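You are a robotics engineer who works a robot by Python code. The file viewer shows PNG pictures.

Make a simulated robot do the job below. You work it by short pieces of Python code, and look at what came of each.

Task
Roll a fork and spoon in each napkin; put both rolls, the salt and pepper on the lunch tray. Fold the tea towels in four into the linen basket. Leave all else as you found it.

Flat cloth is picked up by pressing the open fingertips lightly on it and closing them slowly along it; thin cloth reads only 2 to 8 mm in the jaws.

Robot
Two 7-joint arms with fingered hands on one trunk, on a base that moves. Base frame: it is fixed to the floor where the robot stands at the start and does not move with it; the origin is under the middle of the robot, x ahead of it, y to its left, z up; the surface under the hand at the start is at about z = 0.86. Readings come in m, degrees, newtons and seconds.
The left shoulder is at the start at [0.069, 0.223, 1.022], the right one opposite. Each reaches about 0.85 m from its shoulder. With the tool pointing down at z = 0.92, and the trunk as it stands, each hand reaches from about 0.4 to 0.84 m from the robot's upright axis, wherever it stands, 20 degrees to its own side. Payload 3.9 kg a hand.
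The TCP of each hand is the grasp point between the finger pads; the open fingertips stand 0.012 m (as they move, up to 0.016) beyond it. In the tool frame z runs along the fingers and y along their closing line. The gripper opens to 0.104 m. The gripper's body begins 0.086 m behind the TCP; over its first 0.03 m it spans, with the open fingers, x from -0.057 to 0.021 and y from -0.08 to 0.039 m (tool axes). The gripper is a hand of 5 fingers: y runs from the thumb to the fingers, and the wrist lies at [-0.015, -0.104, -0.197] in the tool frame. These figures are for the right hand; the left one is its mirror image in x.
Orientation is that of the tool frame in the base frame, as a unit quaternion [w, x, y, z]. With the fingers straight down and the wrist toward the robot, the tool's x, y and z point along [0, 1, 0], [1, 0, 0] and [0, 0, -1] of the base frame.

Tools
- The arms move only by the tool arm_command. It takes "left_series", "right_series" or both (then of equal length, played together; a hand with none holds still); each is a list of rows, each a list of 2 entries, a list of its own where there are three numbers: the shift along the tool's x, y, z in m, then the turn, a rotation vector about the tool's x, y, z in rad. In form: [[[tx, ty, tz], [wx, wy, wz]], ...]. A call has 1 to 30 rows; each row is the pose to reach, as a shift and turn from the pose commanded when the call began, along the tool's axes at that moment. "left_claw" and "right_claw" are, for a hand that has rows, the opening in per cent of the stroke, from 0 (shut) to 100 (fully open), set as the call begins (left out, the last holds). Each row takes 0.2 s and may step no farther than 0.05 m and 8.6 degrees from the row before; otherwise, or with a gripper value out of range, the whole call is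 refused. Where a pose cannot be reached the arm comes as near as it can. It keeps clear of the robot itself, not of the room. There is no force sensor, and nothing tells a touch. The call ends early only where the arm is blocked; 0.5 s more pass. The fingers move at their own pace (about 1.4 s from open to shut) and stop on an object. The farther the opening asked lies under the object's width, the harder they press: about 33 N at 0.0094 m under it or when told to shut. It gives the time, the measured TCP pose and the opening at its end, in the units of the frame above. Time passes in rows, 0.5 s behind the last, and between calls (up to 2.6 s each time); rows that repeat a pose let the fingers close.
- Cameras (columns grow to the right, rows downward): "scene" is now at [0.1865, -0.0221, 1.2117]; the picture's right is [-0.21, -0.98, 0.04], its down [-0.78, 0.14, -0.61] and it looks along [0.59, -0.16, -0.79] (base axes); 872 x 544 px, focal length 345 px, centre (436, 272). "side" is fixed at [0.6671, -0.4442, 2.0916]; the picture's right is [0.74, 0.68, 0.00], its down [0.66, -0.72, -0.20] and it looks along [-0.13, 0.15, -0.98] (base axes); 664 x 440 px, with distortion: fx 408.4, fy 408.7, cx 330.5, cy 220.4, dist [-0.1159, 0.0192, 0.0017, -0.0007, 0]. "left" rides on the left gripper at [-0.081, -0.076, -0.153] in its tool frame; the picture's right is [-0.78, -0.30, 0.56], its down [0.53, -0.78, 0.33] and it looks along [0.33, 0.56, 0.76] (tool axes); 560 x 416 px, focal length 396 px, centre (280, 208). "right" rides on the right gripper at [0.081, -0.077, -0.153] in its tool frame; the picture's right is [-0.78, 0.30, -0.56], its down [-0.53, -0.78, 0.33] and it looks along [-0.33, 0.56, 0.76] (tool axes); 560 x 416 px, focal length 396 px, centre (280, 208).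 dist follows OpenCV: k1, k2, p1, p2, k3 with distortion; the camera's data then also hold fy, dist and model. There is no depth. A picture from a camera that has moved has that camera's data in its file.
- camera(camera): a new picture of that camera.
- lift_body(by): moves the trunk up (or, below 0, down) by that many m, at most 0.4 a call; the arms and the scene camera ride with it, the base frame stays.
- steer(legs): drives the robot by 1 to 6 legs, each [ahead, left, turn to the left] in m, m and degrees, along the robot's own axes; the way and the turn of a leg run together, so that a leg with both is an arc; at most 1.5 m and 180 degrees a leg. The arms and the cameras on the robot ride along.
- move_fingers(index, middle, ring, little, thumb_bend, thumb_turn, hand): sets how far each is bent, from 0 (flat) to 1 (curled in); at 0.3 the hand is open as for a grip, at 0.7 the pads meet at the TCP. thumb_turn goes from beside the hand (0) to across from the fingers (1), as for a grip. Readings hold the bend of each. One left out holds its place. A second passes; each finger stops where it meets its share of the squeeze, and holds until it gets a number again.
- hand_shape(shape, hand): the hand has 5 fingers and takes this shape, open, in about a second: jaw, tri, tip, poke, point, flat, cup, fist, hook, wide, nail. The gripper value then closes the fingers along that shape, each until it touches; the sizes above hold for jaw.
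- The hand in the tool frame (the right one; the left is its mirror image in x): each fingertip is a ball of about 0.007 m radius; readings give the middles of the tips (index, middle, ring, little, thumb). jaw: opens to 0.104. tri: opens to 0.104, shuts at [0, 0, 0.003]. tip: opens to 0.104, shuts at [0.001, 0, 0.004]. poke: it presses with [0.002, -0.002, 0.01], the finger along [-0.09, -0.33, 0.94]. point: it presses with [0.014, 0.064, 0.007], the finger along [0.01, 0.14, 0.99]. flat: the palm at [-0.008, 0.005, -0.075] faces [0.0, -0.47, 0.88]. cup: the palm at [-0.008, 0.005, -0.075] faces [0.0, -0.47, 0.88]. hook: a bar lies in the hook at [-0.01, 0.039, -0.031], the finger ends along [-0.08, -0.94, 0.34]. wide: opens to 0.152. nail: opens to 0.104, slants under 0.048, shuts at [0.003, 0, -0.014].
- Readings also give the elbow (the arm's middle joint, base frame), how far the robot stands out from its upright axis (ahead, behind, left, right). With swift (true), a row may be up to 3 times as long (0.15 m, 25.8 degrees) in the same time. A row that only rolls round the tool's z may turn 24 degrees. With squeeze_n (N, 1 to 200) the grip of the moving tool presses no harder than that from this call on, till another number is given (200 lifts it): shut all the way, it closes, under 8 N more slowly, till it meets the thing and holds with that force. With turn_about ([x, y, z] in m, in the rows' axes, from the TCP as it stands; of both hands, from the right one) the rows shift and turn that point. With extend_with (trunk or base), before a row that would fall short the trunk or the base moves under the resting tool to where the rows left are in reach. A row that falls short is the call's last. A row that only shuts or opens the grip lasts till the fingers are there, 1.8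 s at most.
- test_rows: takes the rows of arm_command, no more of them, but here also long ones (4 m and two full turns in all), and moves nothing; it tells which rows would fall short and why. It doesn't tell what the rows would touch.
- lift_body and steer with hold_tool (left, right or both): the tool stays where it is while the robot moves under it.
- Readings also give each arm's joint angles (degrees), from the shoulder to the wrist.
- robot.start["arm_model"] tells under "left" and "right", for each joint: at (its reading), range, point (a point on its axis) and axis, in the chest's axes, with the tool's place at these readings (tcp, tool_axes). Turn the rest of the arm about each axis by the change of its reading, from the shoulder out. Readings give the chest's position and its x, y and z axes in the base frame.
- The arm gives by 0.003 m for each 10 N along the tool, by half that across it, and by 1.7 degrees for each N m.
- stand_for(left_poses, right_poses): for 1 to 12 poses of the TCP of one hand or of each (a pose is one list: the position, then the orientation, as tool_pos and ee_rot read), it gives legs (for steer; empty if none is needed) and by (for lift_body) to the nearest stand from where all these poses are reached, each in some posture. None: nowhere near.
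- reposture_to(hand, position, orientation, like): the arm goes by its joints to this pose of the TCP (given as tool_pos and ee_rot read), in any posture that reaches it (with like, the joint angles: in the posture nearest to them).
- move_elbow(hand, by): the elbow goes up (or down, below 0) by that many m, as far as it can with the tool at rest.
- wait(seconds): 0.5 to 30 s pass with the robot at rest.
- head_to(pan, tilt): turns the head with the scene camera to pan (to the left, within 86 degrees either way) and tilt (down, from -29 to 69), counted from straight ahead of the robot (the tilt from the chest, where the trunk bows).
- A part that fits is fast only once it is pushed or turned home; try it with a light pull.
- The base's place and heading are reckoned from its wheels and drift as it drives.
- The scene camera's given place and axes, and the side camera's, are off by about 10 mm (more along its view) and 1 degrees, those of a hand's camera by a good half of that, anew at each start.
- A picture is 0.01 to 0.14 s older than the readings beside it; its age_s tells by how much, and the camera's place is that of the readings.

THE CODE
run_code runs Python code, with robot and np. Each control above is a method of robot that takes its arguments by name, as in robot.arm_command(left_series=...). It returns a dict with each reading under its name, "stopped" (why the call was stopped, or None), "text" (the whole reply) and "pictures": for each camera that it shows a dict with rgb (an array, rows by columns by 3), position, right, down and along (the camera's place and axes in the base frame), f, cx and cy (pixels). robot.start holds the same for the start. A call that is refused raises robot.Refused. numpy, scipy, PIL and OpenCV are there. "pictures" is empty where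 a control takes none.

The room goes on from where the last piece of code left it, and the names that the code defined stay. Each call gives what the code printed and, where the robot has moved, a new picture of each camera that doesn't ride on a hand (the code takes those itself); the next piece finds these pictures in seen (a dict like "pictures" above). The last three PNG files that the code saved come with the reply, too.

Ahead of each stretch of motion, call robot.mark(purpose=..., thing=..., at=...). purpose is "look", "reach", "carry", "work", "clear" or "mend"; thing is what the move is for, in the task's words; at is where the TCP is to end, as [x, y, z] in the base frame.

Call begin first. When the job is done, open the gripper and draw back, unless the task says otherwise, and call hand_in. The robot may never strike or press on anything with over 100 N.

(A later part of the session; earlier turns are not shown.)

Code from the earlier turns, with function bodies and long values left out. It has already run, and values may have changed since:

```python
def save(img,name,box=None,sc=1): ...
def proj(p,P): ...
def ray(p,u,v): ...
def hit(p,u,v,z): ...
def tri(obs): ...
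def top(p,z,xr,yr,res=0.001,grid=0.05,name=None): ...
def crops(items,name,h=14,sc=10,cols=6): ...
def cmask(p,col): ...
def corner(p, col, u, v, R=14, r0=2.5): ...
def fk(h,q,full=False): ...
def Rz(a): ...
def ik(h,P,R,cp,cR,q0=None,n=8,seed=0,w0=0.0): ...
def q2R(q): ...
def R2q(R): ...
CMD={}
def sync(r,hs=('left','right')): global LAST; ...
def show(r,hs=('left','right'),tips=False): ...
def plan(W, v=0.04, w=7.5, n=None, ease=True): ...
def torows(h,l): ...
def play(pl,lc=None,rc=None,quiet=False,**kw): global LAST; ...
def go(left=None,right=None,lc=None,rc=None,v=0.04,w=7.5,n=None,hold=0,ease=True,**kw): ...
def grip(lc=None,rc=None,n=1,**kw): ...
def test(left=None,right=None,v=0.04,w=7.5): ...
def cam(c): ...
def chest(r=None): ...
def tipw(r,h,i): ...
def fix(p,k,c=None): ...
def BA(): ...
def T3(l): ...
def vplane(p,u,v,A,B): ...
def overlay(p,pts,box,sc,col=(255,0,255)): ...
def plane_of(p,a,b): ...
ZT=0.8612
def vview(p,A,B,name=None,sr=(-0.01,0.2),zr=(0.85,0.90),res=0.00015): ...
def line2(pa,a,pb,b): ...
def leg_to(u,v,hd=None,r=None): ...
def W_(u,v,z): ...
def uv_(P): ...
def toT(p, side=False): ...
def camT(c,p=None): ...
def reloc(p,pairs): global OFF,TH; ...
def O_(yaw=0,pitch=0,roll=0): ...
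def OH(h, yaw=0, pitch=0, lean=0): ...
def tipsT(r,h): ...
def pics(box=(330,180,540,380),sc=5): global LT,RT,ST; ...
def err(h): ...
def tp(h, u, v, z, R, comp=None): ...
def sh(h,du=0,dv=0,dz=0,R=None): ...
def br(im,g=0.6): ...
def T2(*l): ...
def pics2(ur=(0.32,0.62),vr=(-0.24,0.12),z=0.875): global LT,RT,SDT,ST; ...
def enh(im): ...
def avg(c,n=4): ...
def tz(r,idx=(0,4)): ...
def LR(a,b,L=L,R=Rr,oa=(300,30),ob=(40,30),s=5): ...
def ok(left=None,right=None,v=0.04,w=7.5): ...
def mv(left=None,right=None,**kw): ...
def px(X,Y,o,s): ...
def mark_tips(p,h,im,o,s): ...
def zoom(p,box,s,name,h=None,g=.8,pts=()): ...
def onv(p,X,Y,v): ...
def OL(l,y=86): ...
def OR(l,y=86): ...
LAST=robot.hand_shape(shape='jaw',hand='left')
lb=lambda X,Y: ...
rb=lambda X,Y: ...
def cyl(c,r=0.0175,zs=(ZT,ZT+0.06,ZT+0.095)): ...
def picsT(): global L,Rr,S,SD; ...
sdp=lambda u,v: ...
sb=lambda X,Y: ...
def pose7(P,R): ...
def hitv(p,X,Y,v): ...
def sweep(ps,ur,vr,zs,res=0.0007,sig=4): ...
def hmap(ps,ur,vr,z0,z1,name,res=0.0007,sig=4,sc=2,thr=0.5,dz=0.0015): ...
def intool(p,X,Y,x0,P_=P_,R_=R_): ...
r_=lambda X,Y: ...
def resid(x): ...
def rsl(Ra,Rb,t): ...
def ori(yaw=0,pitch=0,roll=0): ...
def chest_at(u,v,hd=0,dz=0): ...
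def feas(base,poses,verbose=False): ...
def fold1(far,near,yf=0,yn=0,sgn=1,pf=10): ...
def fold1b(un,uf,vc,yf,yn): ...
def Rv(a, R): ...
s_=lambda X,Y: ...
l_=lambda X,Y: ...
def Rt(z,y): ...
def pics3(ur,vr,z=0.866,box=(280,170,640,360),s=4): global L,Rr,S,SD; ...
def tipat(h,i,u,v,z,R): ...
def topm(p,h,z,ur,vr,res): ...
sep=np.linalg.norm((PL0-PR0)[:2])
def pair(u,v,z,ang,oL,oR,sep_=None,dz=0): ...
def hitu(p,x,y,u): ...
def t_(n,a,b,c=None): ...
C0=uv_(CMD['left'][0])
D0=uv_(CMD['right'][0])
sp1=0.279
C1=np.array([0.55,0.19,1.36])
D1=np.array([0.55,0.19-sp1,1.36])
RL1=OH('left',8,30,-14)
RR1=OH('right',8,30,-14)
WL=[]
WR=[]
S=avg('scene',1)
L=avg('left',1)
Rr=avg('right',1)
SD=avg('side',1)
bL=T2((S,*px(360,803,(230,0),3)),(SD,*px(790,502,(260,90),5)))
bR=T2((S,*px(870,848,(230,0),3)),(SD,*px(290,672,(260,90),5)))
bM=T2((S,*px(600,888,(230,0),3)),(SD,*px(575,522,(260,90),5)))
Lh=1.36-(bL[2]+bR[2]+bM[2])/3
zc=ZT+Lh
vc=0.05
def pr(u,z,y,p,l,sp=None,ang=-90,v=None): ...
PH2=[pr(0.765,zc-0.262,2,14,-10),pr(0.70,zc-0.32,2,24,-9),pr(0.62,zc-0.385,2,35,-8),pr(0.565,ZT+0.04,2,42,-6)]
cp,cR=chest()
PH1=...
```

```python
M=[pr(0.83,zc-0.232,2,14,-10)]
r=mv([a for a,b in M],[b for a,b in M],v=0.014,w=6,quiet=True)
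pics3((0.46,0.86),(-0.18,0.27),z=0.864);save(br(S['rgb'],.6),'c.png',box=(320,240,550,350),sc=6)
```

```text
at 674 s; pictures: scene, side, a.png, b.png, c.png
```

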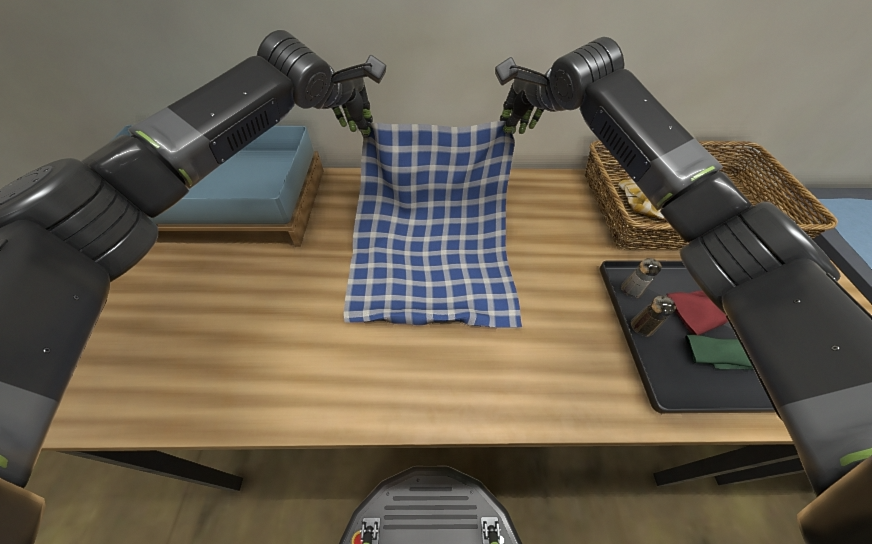

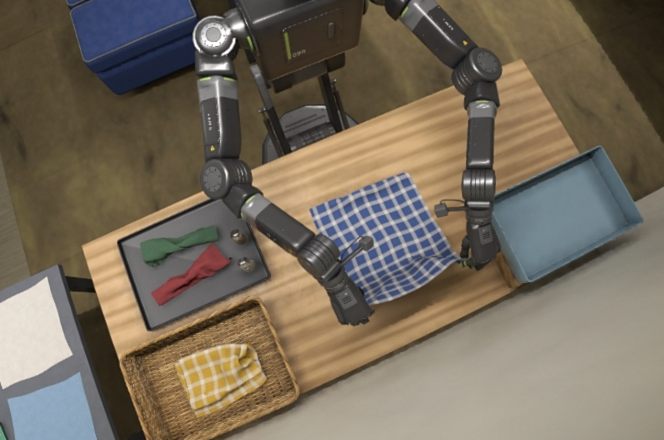

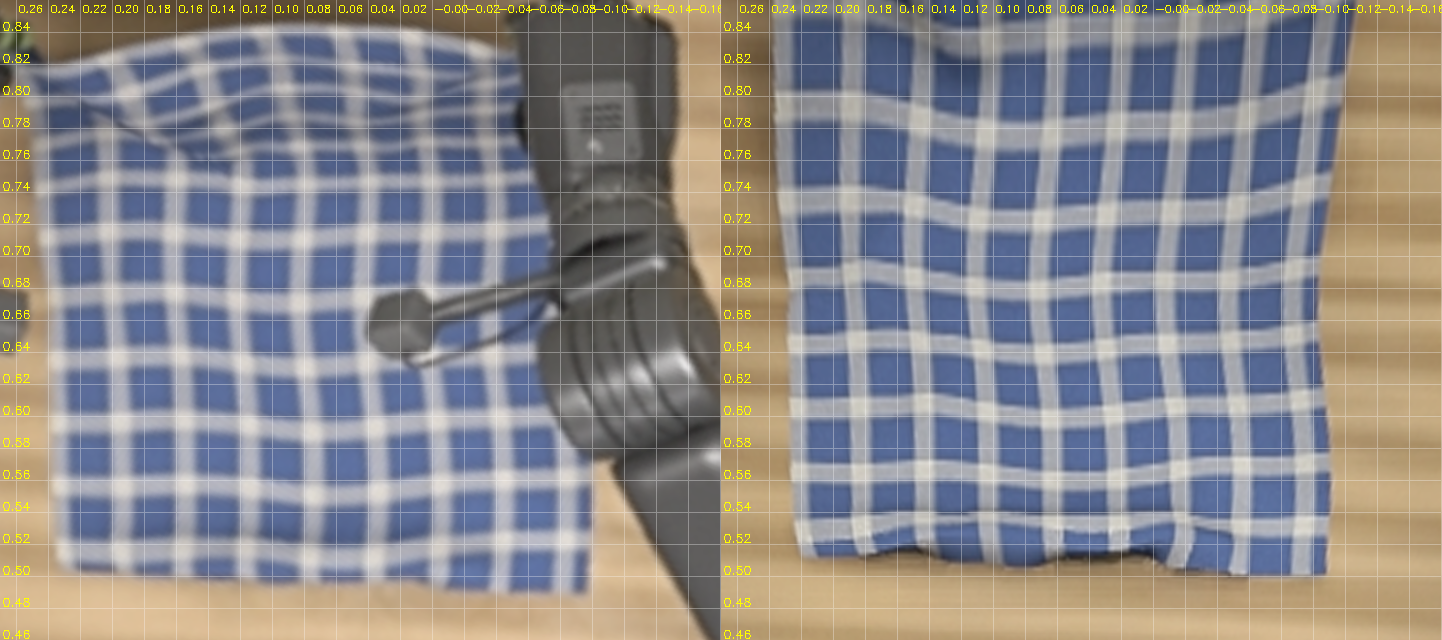

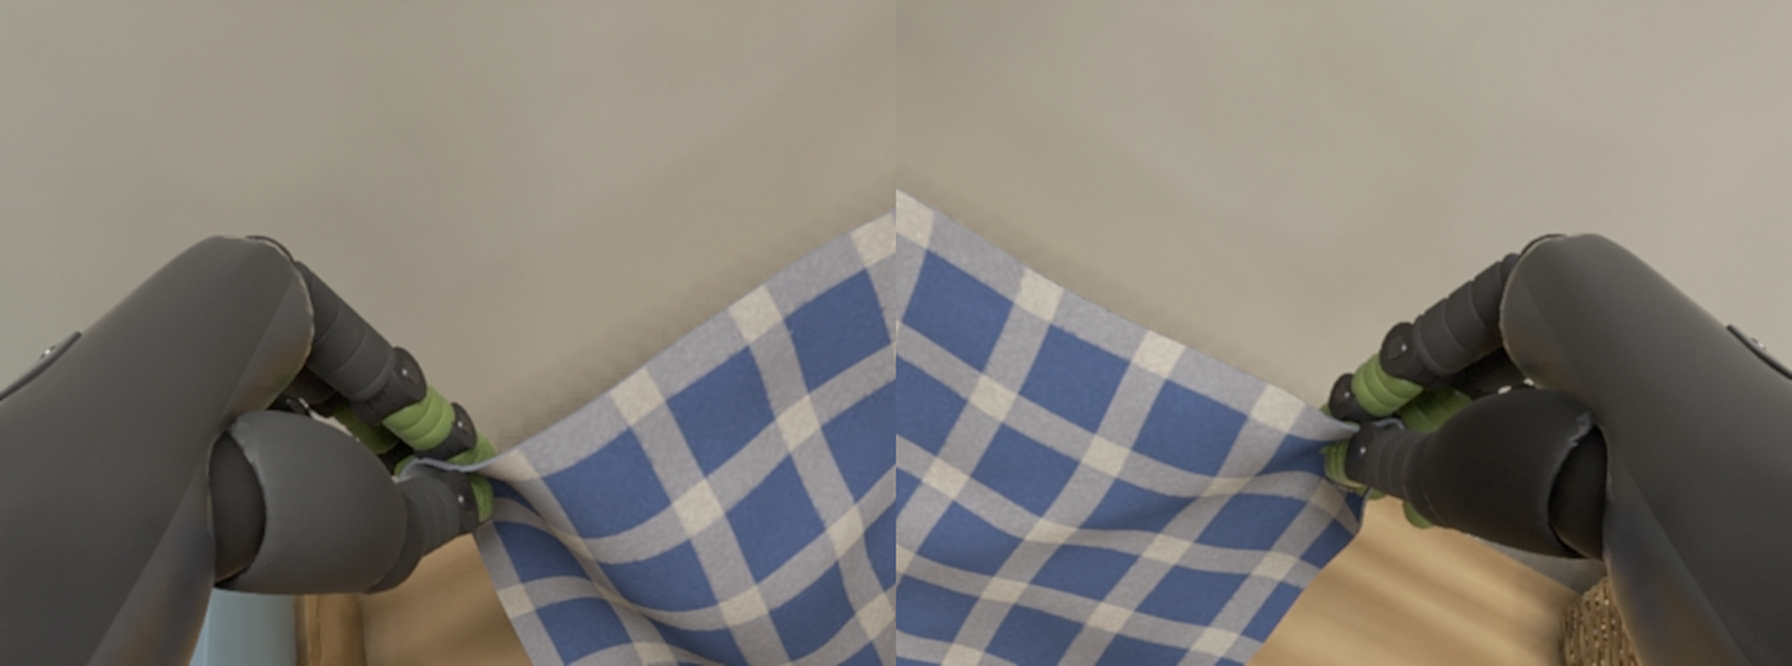

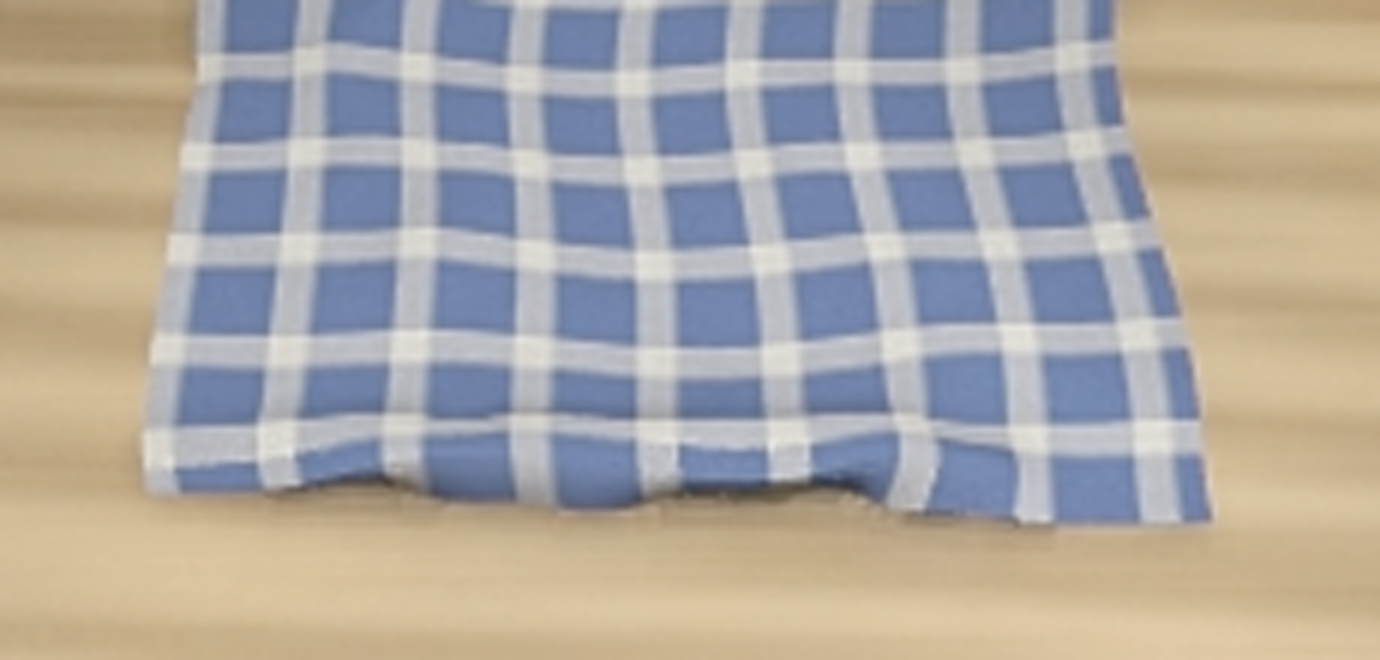

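```python
M=[pr(0.885,zc-0.232,2,24,-10)]
r=mv([a for a,b in M],[b for a,b in M],v=0.014,w=6,quiet=True)
pics3((0.46,0.86),(-0.18,0.27),z=0.864);save(br(S['rgb'],.6),'c.png',box=(320,230,550,340),sc=6)
```

```text
at 676 s; pictures: scene, side, a.png, b.png, c.png
```

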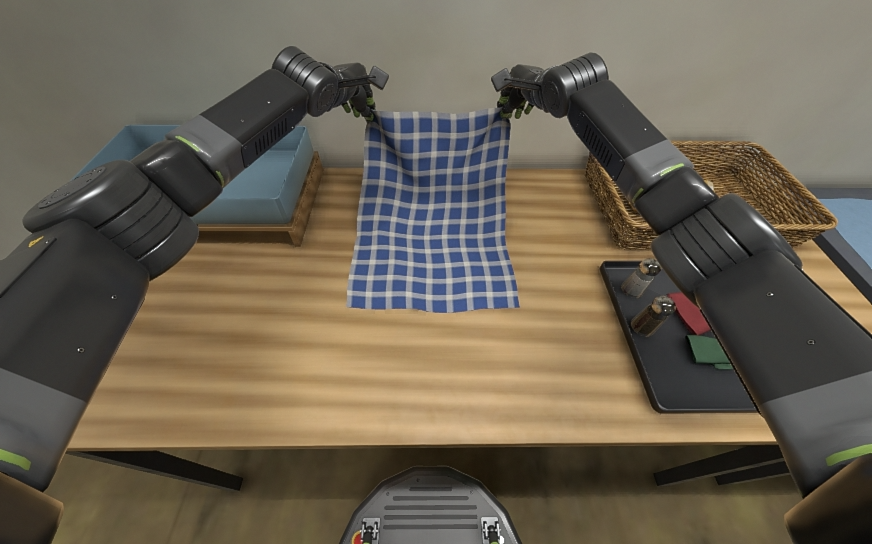

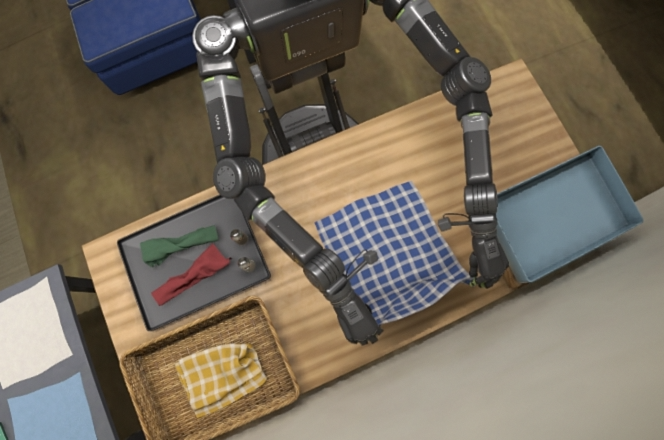

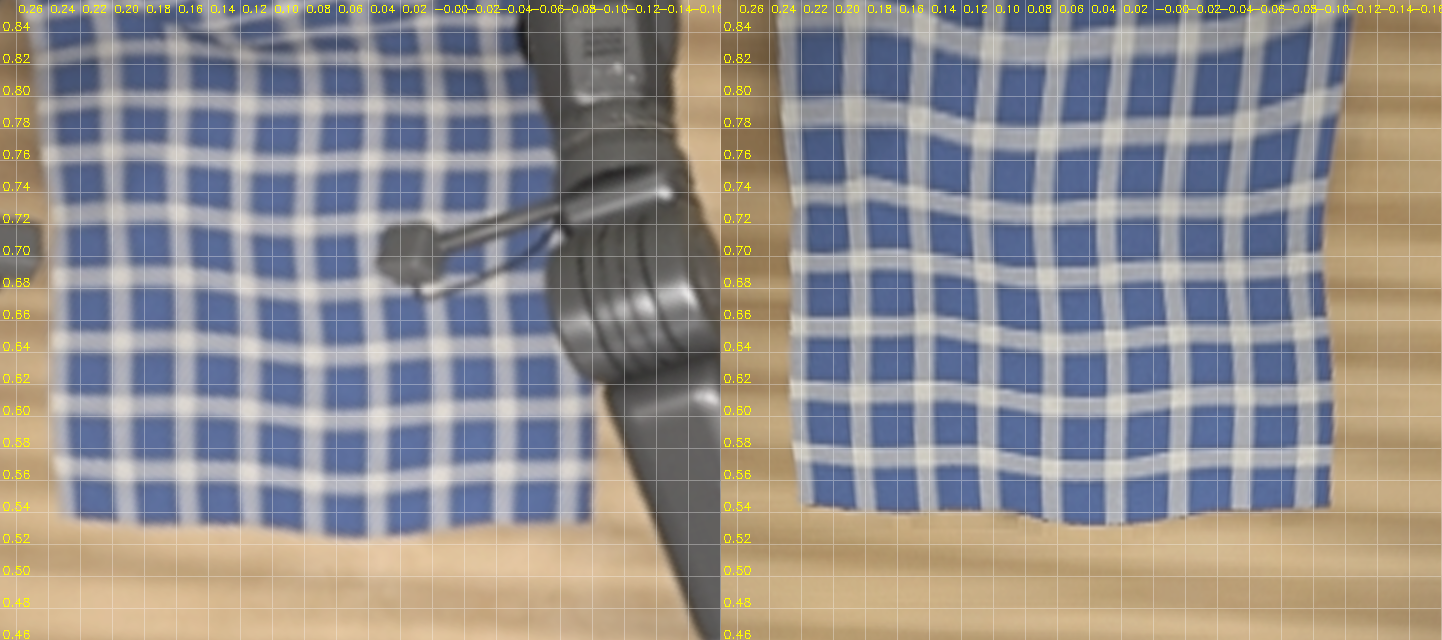

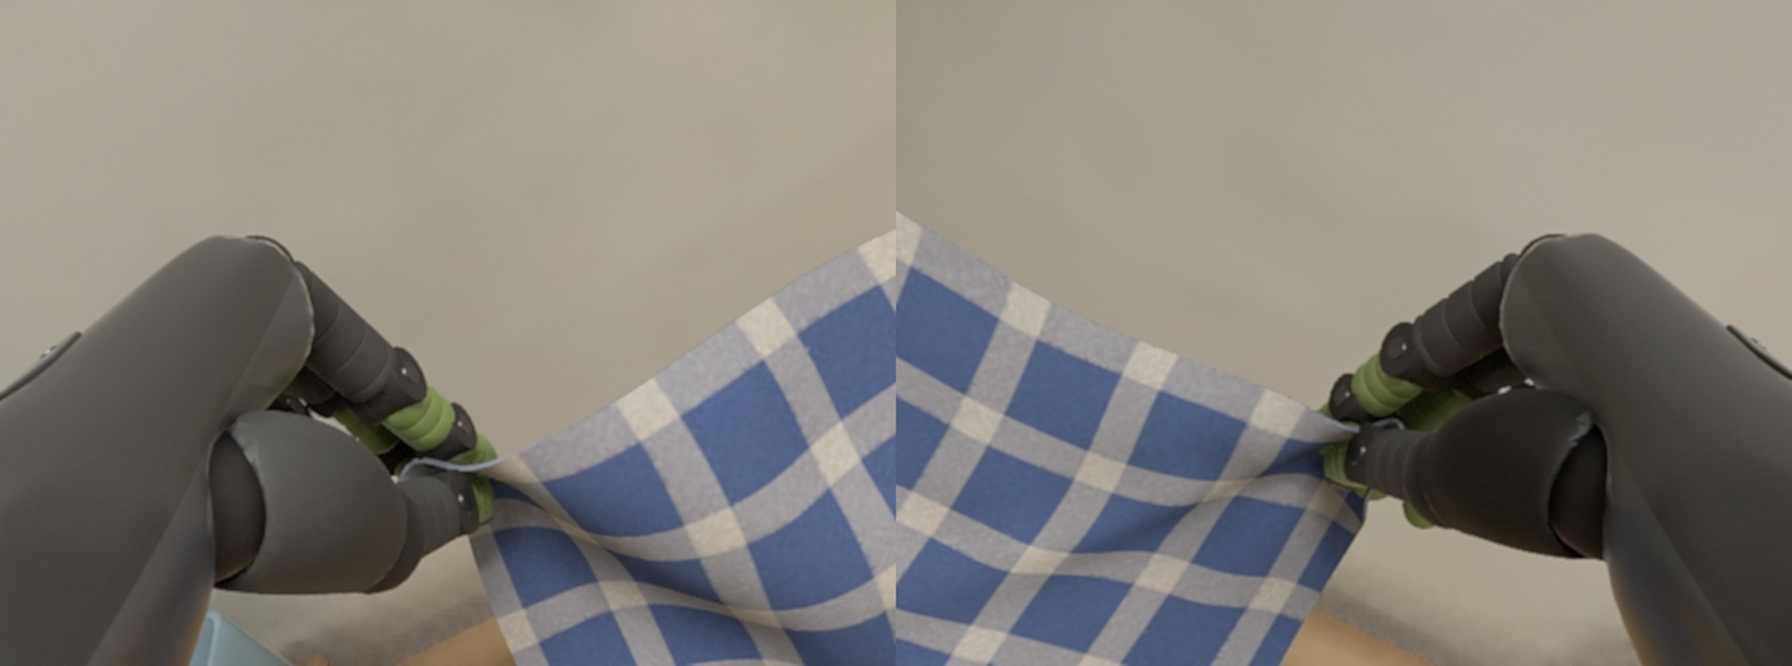

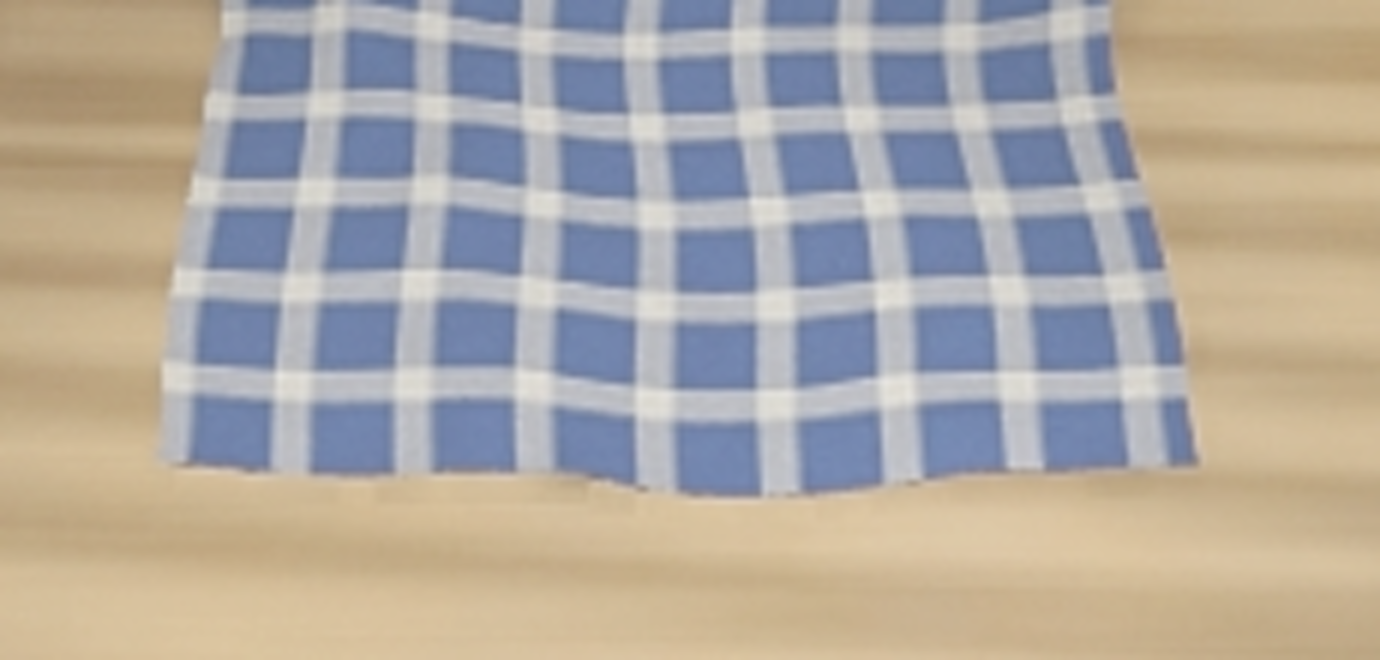

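```python
print(vc,sp1,zc,Lh,sep)
pics3((0.3,1.0),(-0.35,0.45),ZT)
```

```text
0.05 0.279 1.2956530684921916 0.4344530684921917 0.17568682464588528
at 676 s; pictures: a.png, b.png
```

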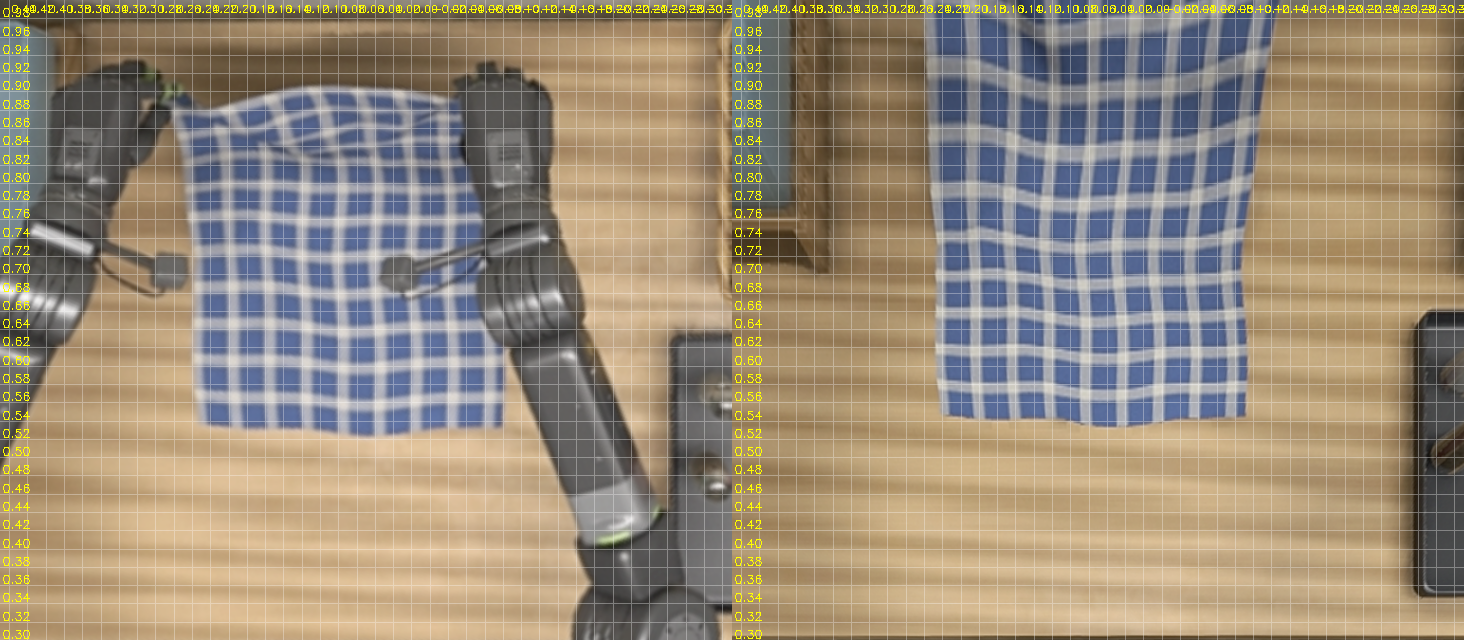

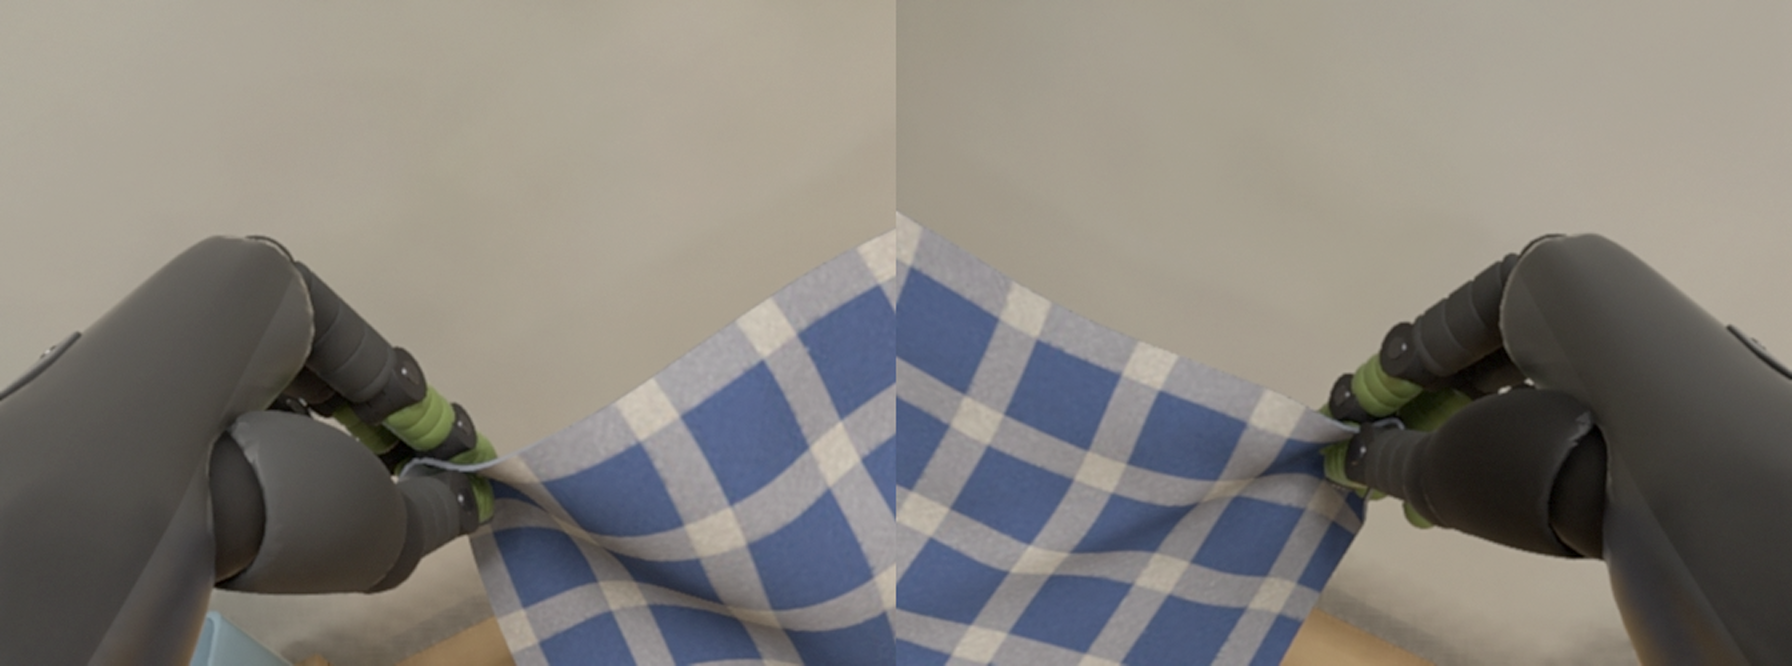

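```python
vc=0.053
robot.mark(purpose='work',thing='blue tea towel, first fold',at=list(map(float,pr(0.575,0.91,2,40,-6)[1][0])))
P=[pr(0.83,zc-0.25,2,18,-10),pr(0.775,zc-0.272,2,16,-10),pr(0.70,zc-0.315,2,24,-9),pr(0.63,zc-0.362,2,34,-8),pr(0.585,0.912,2,40,-6)]
r=mv([a for a,b in P],[b for a,b in P],v=0.12)
pics3((0.4,0.9),(-0.25,0.35),ZT+0.003)
```

```text
t 679.5 stopped None
  left pos [0.6115, -0.0515, 0.9108] err mm [-0.6 -1.3 -1.2] rot err 0.2 w 0.0 bend [0.7, 0.71, 0.72, 0.72, 0.7, 1.0] q [31.5, 45.2, -72.0, 115.6, -35.6, -59.0, 94.9] elb [0.428, 0.3674, 1.0442]
  right pos [0.5015, -0.3071, 0.9124] err mm [-0.4 -0.6  0.4] rot err 0.3 w 0.0 bend [0.66, 0.71, 0.72, 0.72, 0.7, 1.0] q [13.0, 40.4, -48.4, 116.2, -35.0, -48.1, 79.9] elb [0.0304, -0.4047, 0.9981]
at 680 s; pictures: scene, side, a.png, b.png
```

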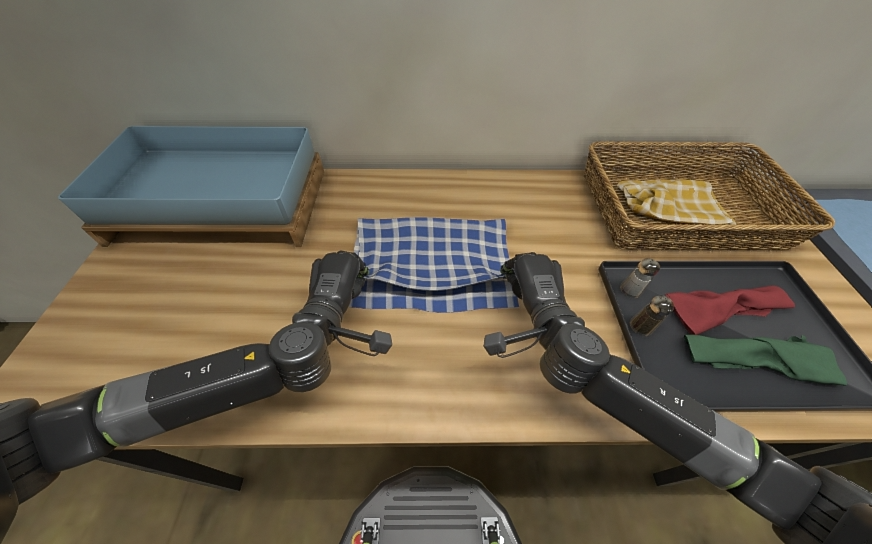

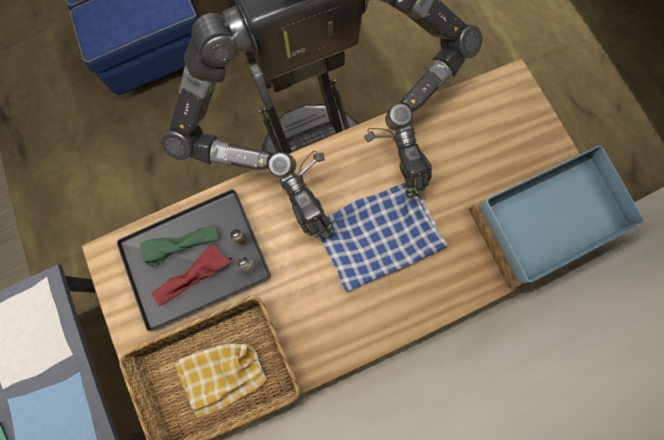

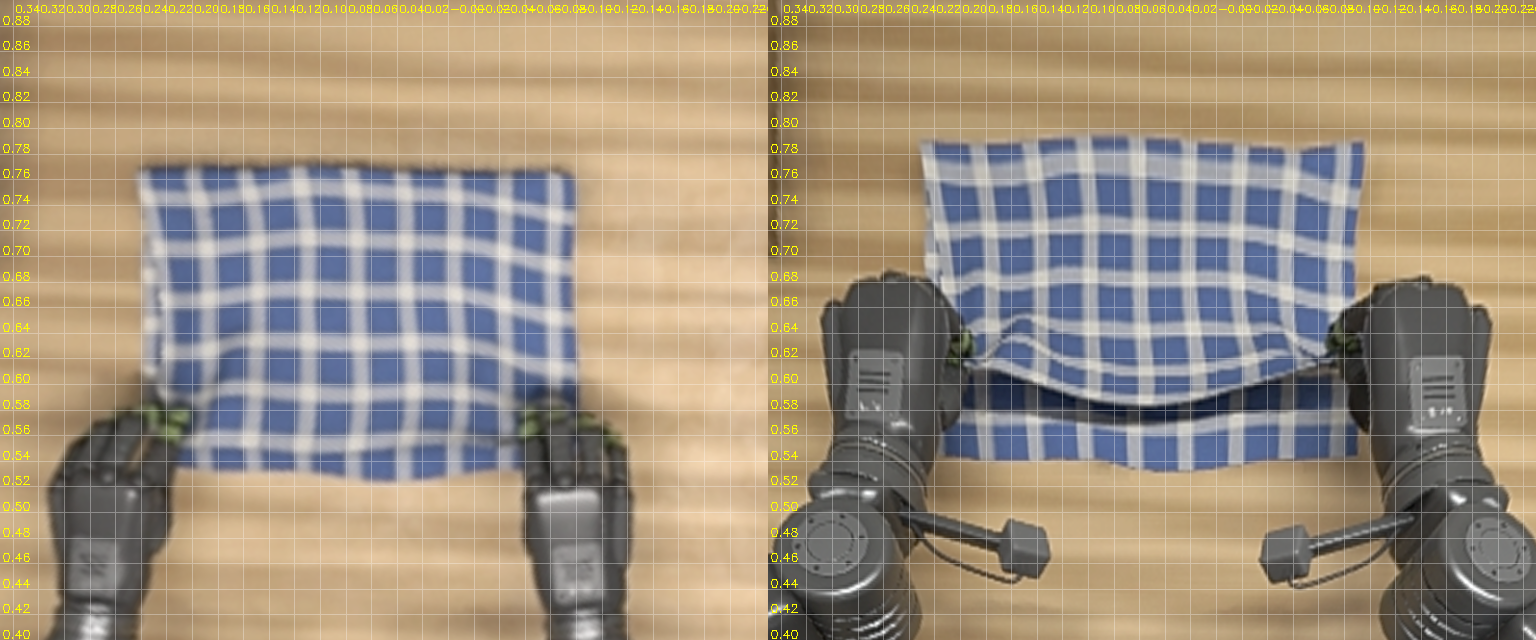

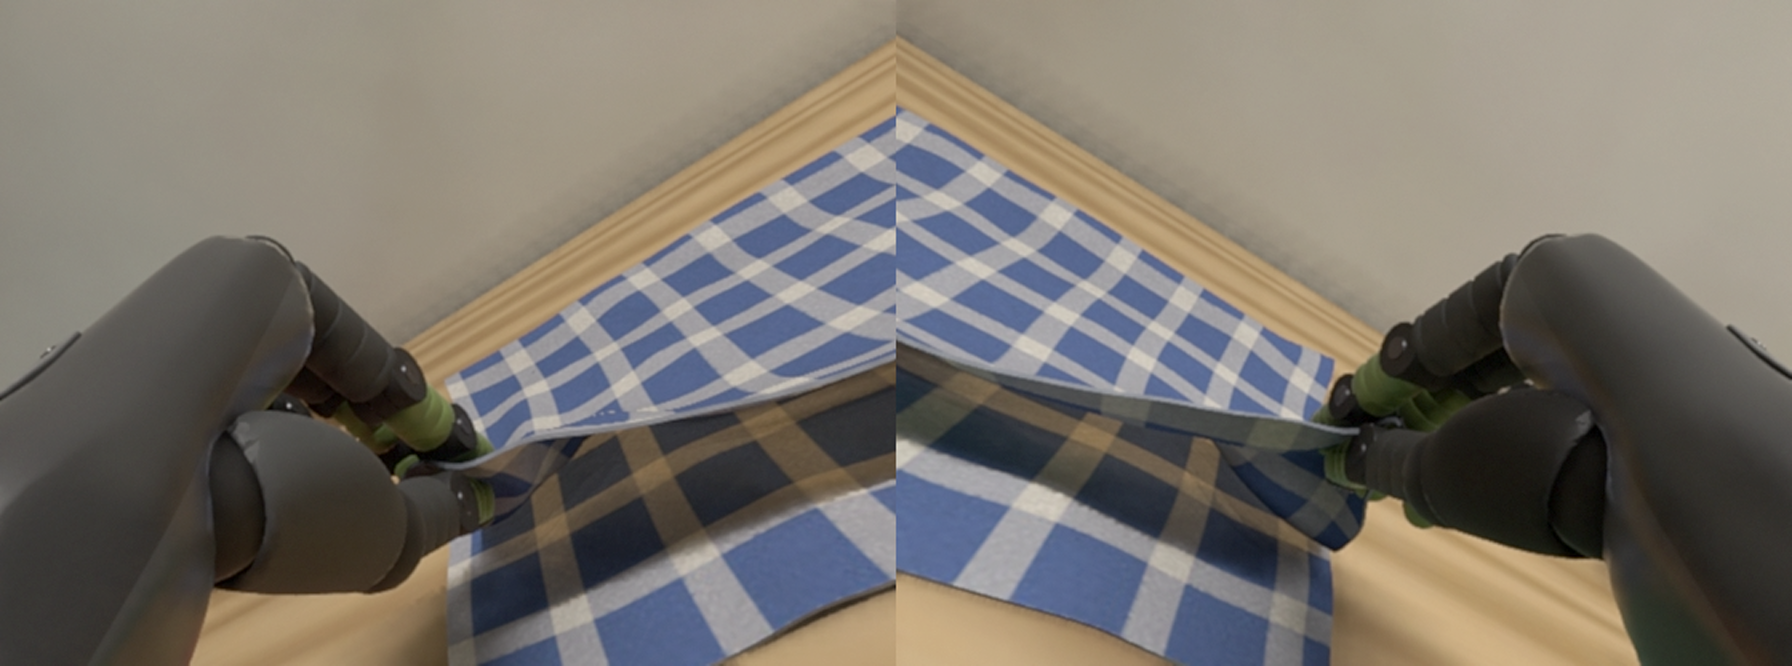

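```python
vc=0.052
P=[pr(0.572,0.902,2,40,-6),pr(0.560,0.888,2,40,-6)]
robot.mark(purpose='work',thing='blue tea towel, first fold',at=list(map(float,P[-1][1][0])))
r=mv([a for a,b in P],[b for a,b in P],v=0.06)
pics3((0.4,0.9),(-0.25,0.35),ZT+0.003)
```

```text
t 680.6 stopped None
  left pos [0.5893, -0.041, 0.8879] err mm [ 0.6  0.3 -0.1] rot err 0.2 w 0.0 bend [0.7, 0.71, 0.72, 0.72, 0.7, 1.0] q [28.2, 45.6, -74.5, 115.8, -41.4, -60.5, 98.6] elb [0.4161, 0.3759, 1.0353]
  right pos [0.4782, -0.2973, 0.8894] err mm [-0.3  0.3  1.4] rot err 0.5 w 0.0 bend [0.66, 0.71, 0.72, 0.72, 0.7, 1.0] q [7.6, 40.5, -48.1, 116.4, -41.9, -47.0, 83.9] elb [0.0037, -0.3931, 0.9919]
at 682 s; pictures: scene, side, a.png, b.png
```

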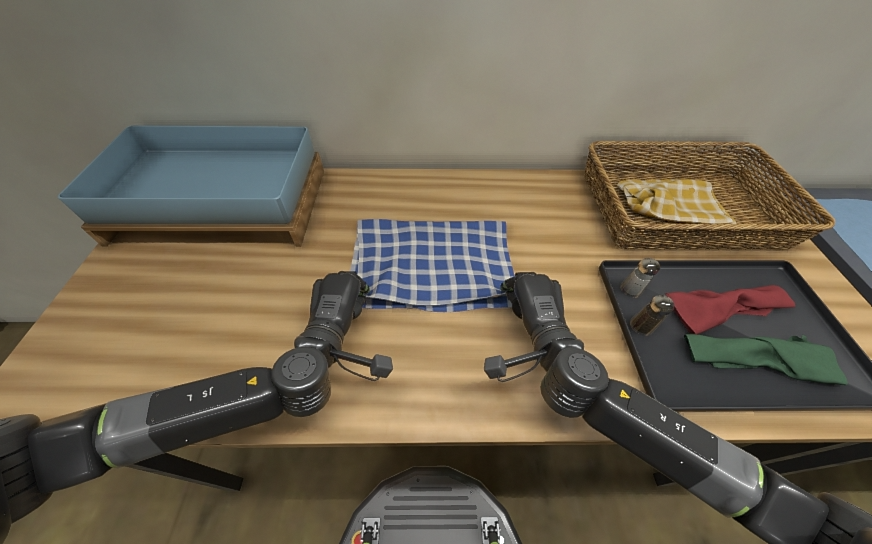

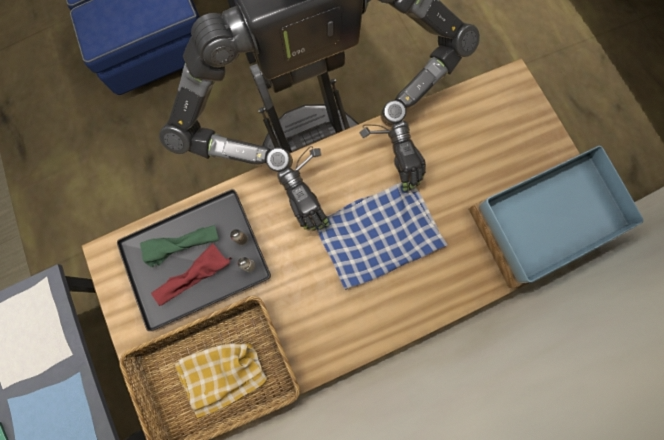

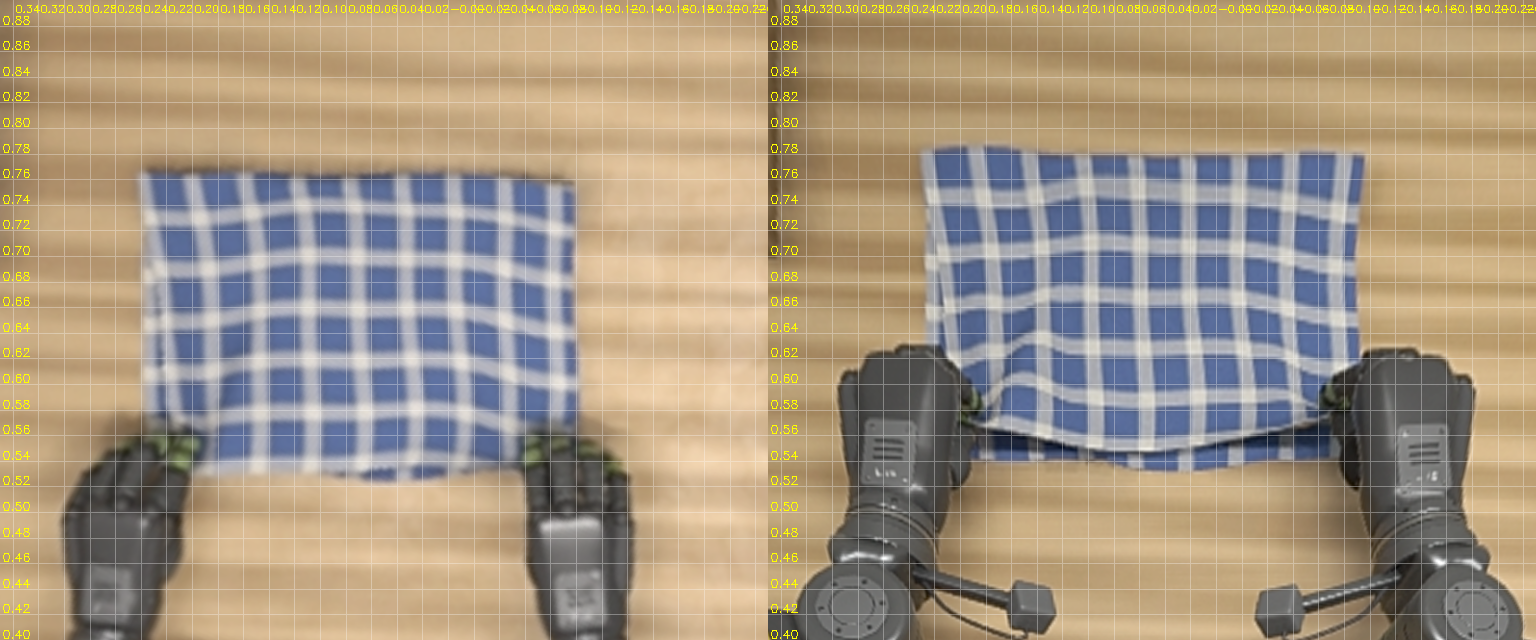

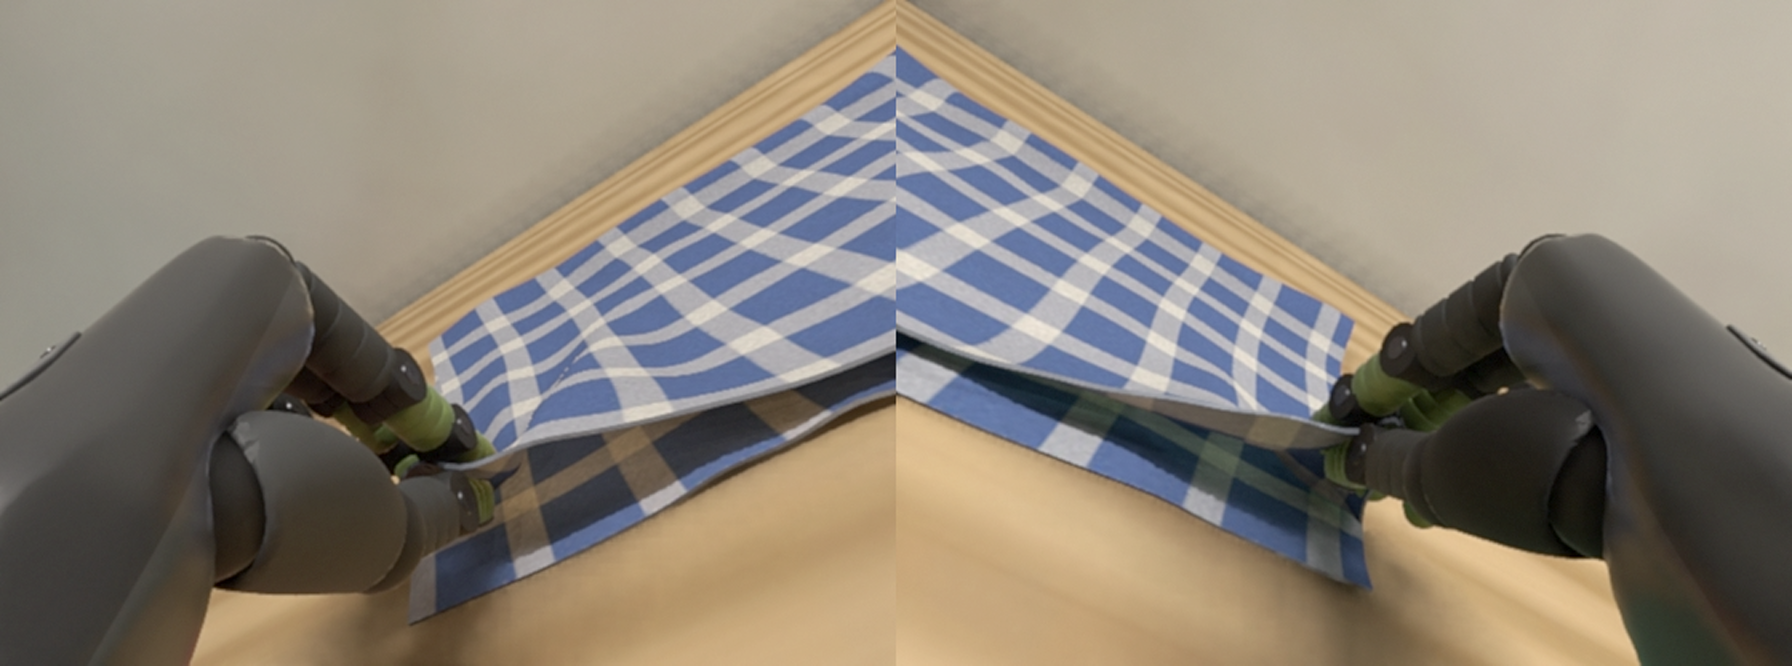

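```python
P=[pr(0.559,0.890,2,40,-6),pr(0.557,0.893,2,40,-6),pr(0.553,0.895,2,40,-6),pr(0.545,0.896,2,40,-6),pr(0.533,0.897,2,39,-6,sp=0.283),pr(0.52,0.900,2,37,-6,sp=0.287),pr(0.508,0.912,2,33,-6,sp=0.29),pr(0.50,0.935,2,28,-6,sp=0.295),pr(0.50,0.96,2,23,-6,sp=0.30)]
robot.mark(purpose='clear',thing='blue tea towel',at=list(map(float,P[-1][1][0])))
assert ok([a for a,b in P],[b for a,b in P])
r=play({'left':[a for a,b in P],'right':[b for a,b in P]},27,27)
pics3((0.4,0.9),(-0.25,0.35),ZT+0.003)
```

```text
t 684.3 stopped None
  left pos [0.5378, -0.0106, 0.9605] err mm [ 0.  -2.7  0.5] rot err 0.1 w 0.0299 bend [0.59, 0.59, 0.59, 0.59, 0.58, 1.0] q [36.5, 52.8, -69.7, 138.4, -6.0, -75.8, 81.0] elb [0.4371, 0.395, 1.0831]
  right pos [0.4191, -0.2852, 0.9595] err mm [-0.2 -1.7 -0.5] rot err 0.2 w 0.028 bend [0.59, 0.59, 0.59, 0.59, 0.59, 1.0] q [15.8, 50.1, -46.0, 138.7, -4.4, -70.2, 66.8] elb [0.0117, -0.4449, 1.0392]
at 684 s; pictures: scene, side, a.png, b.png
```

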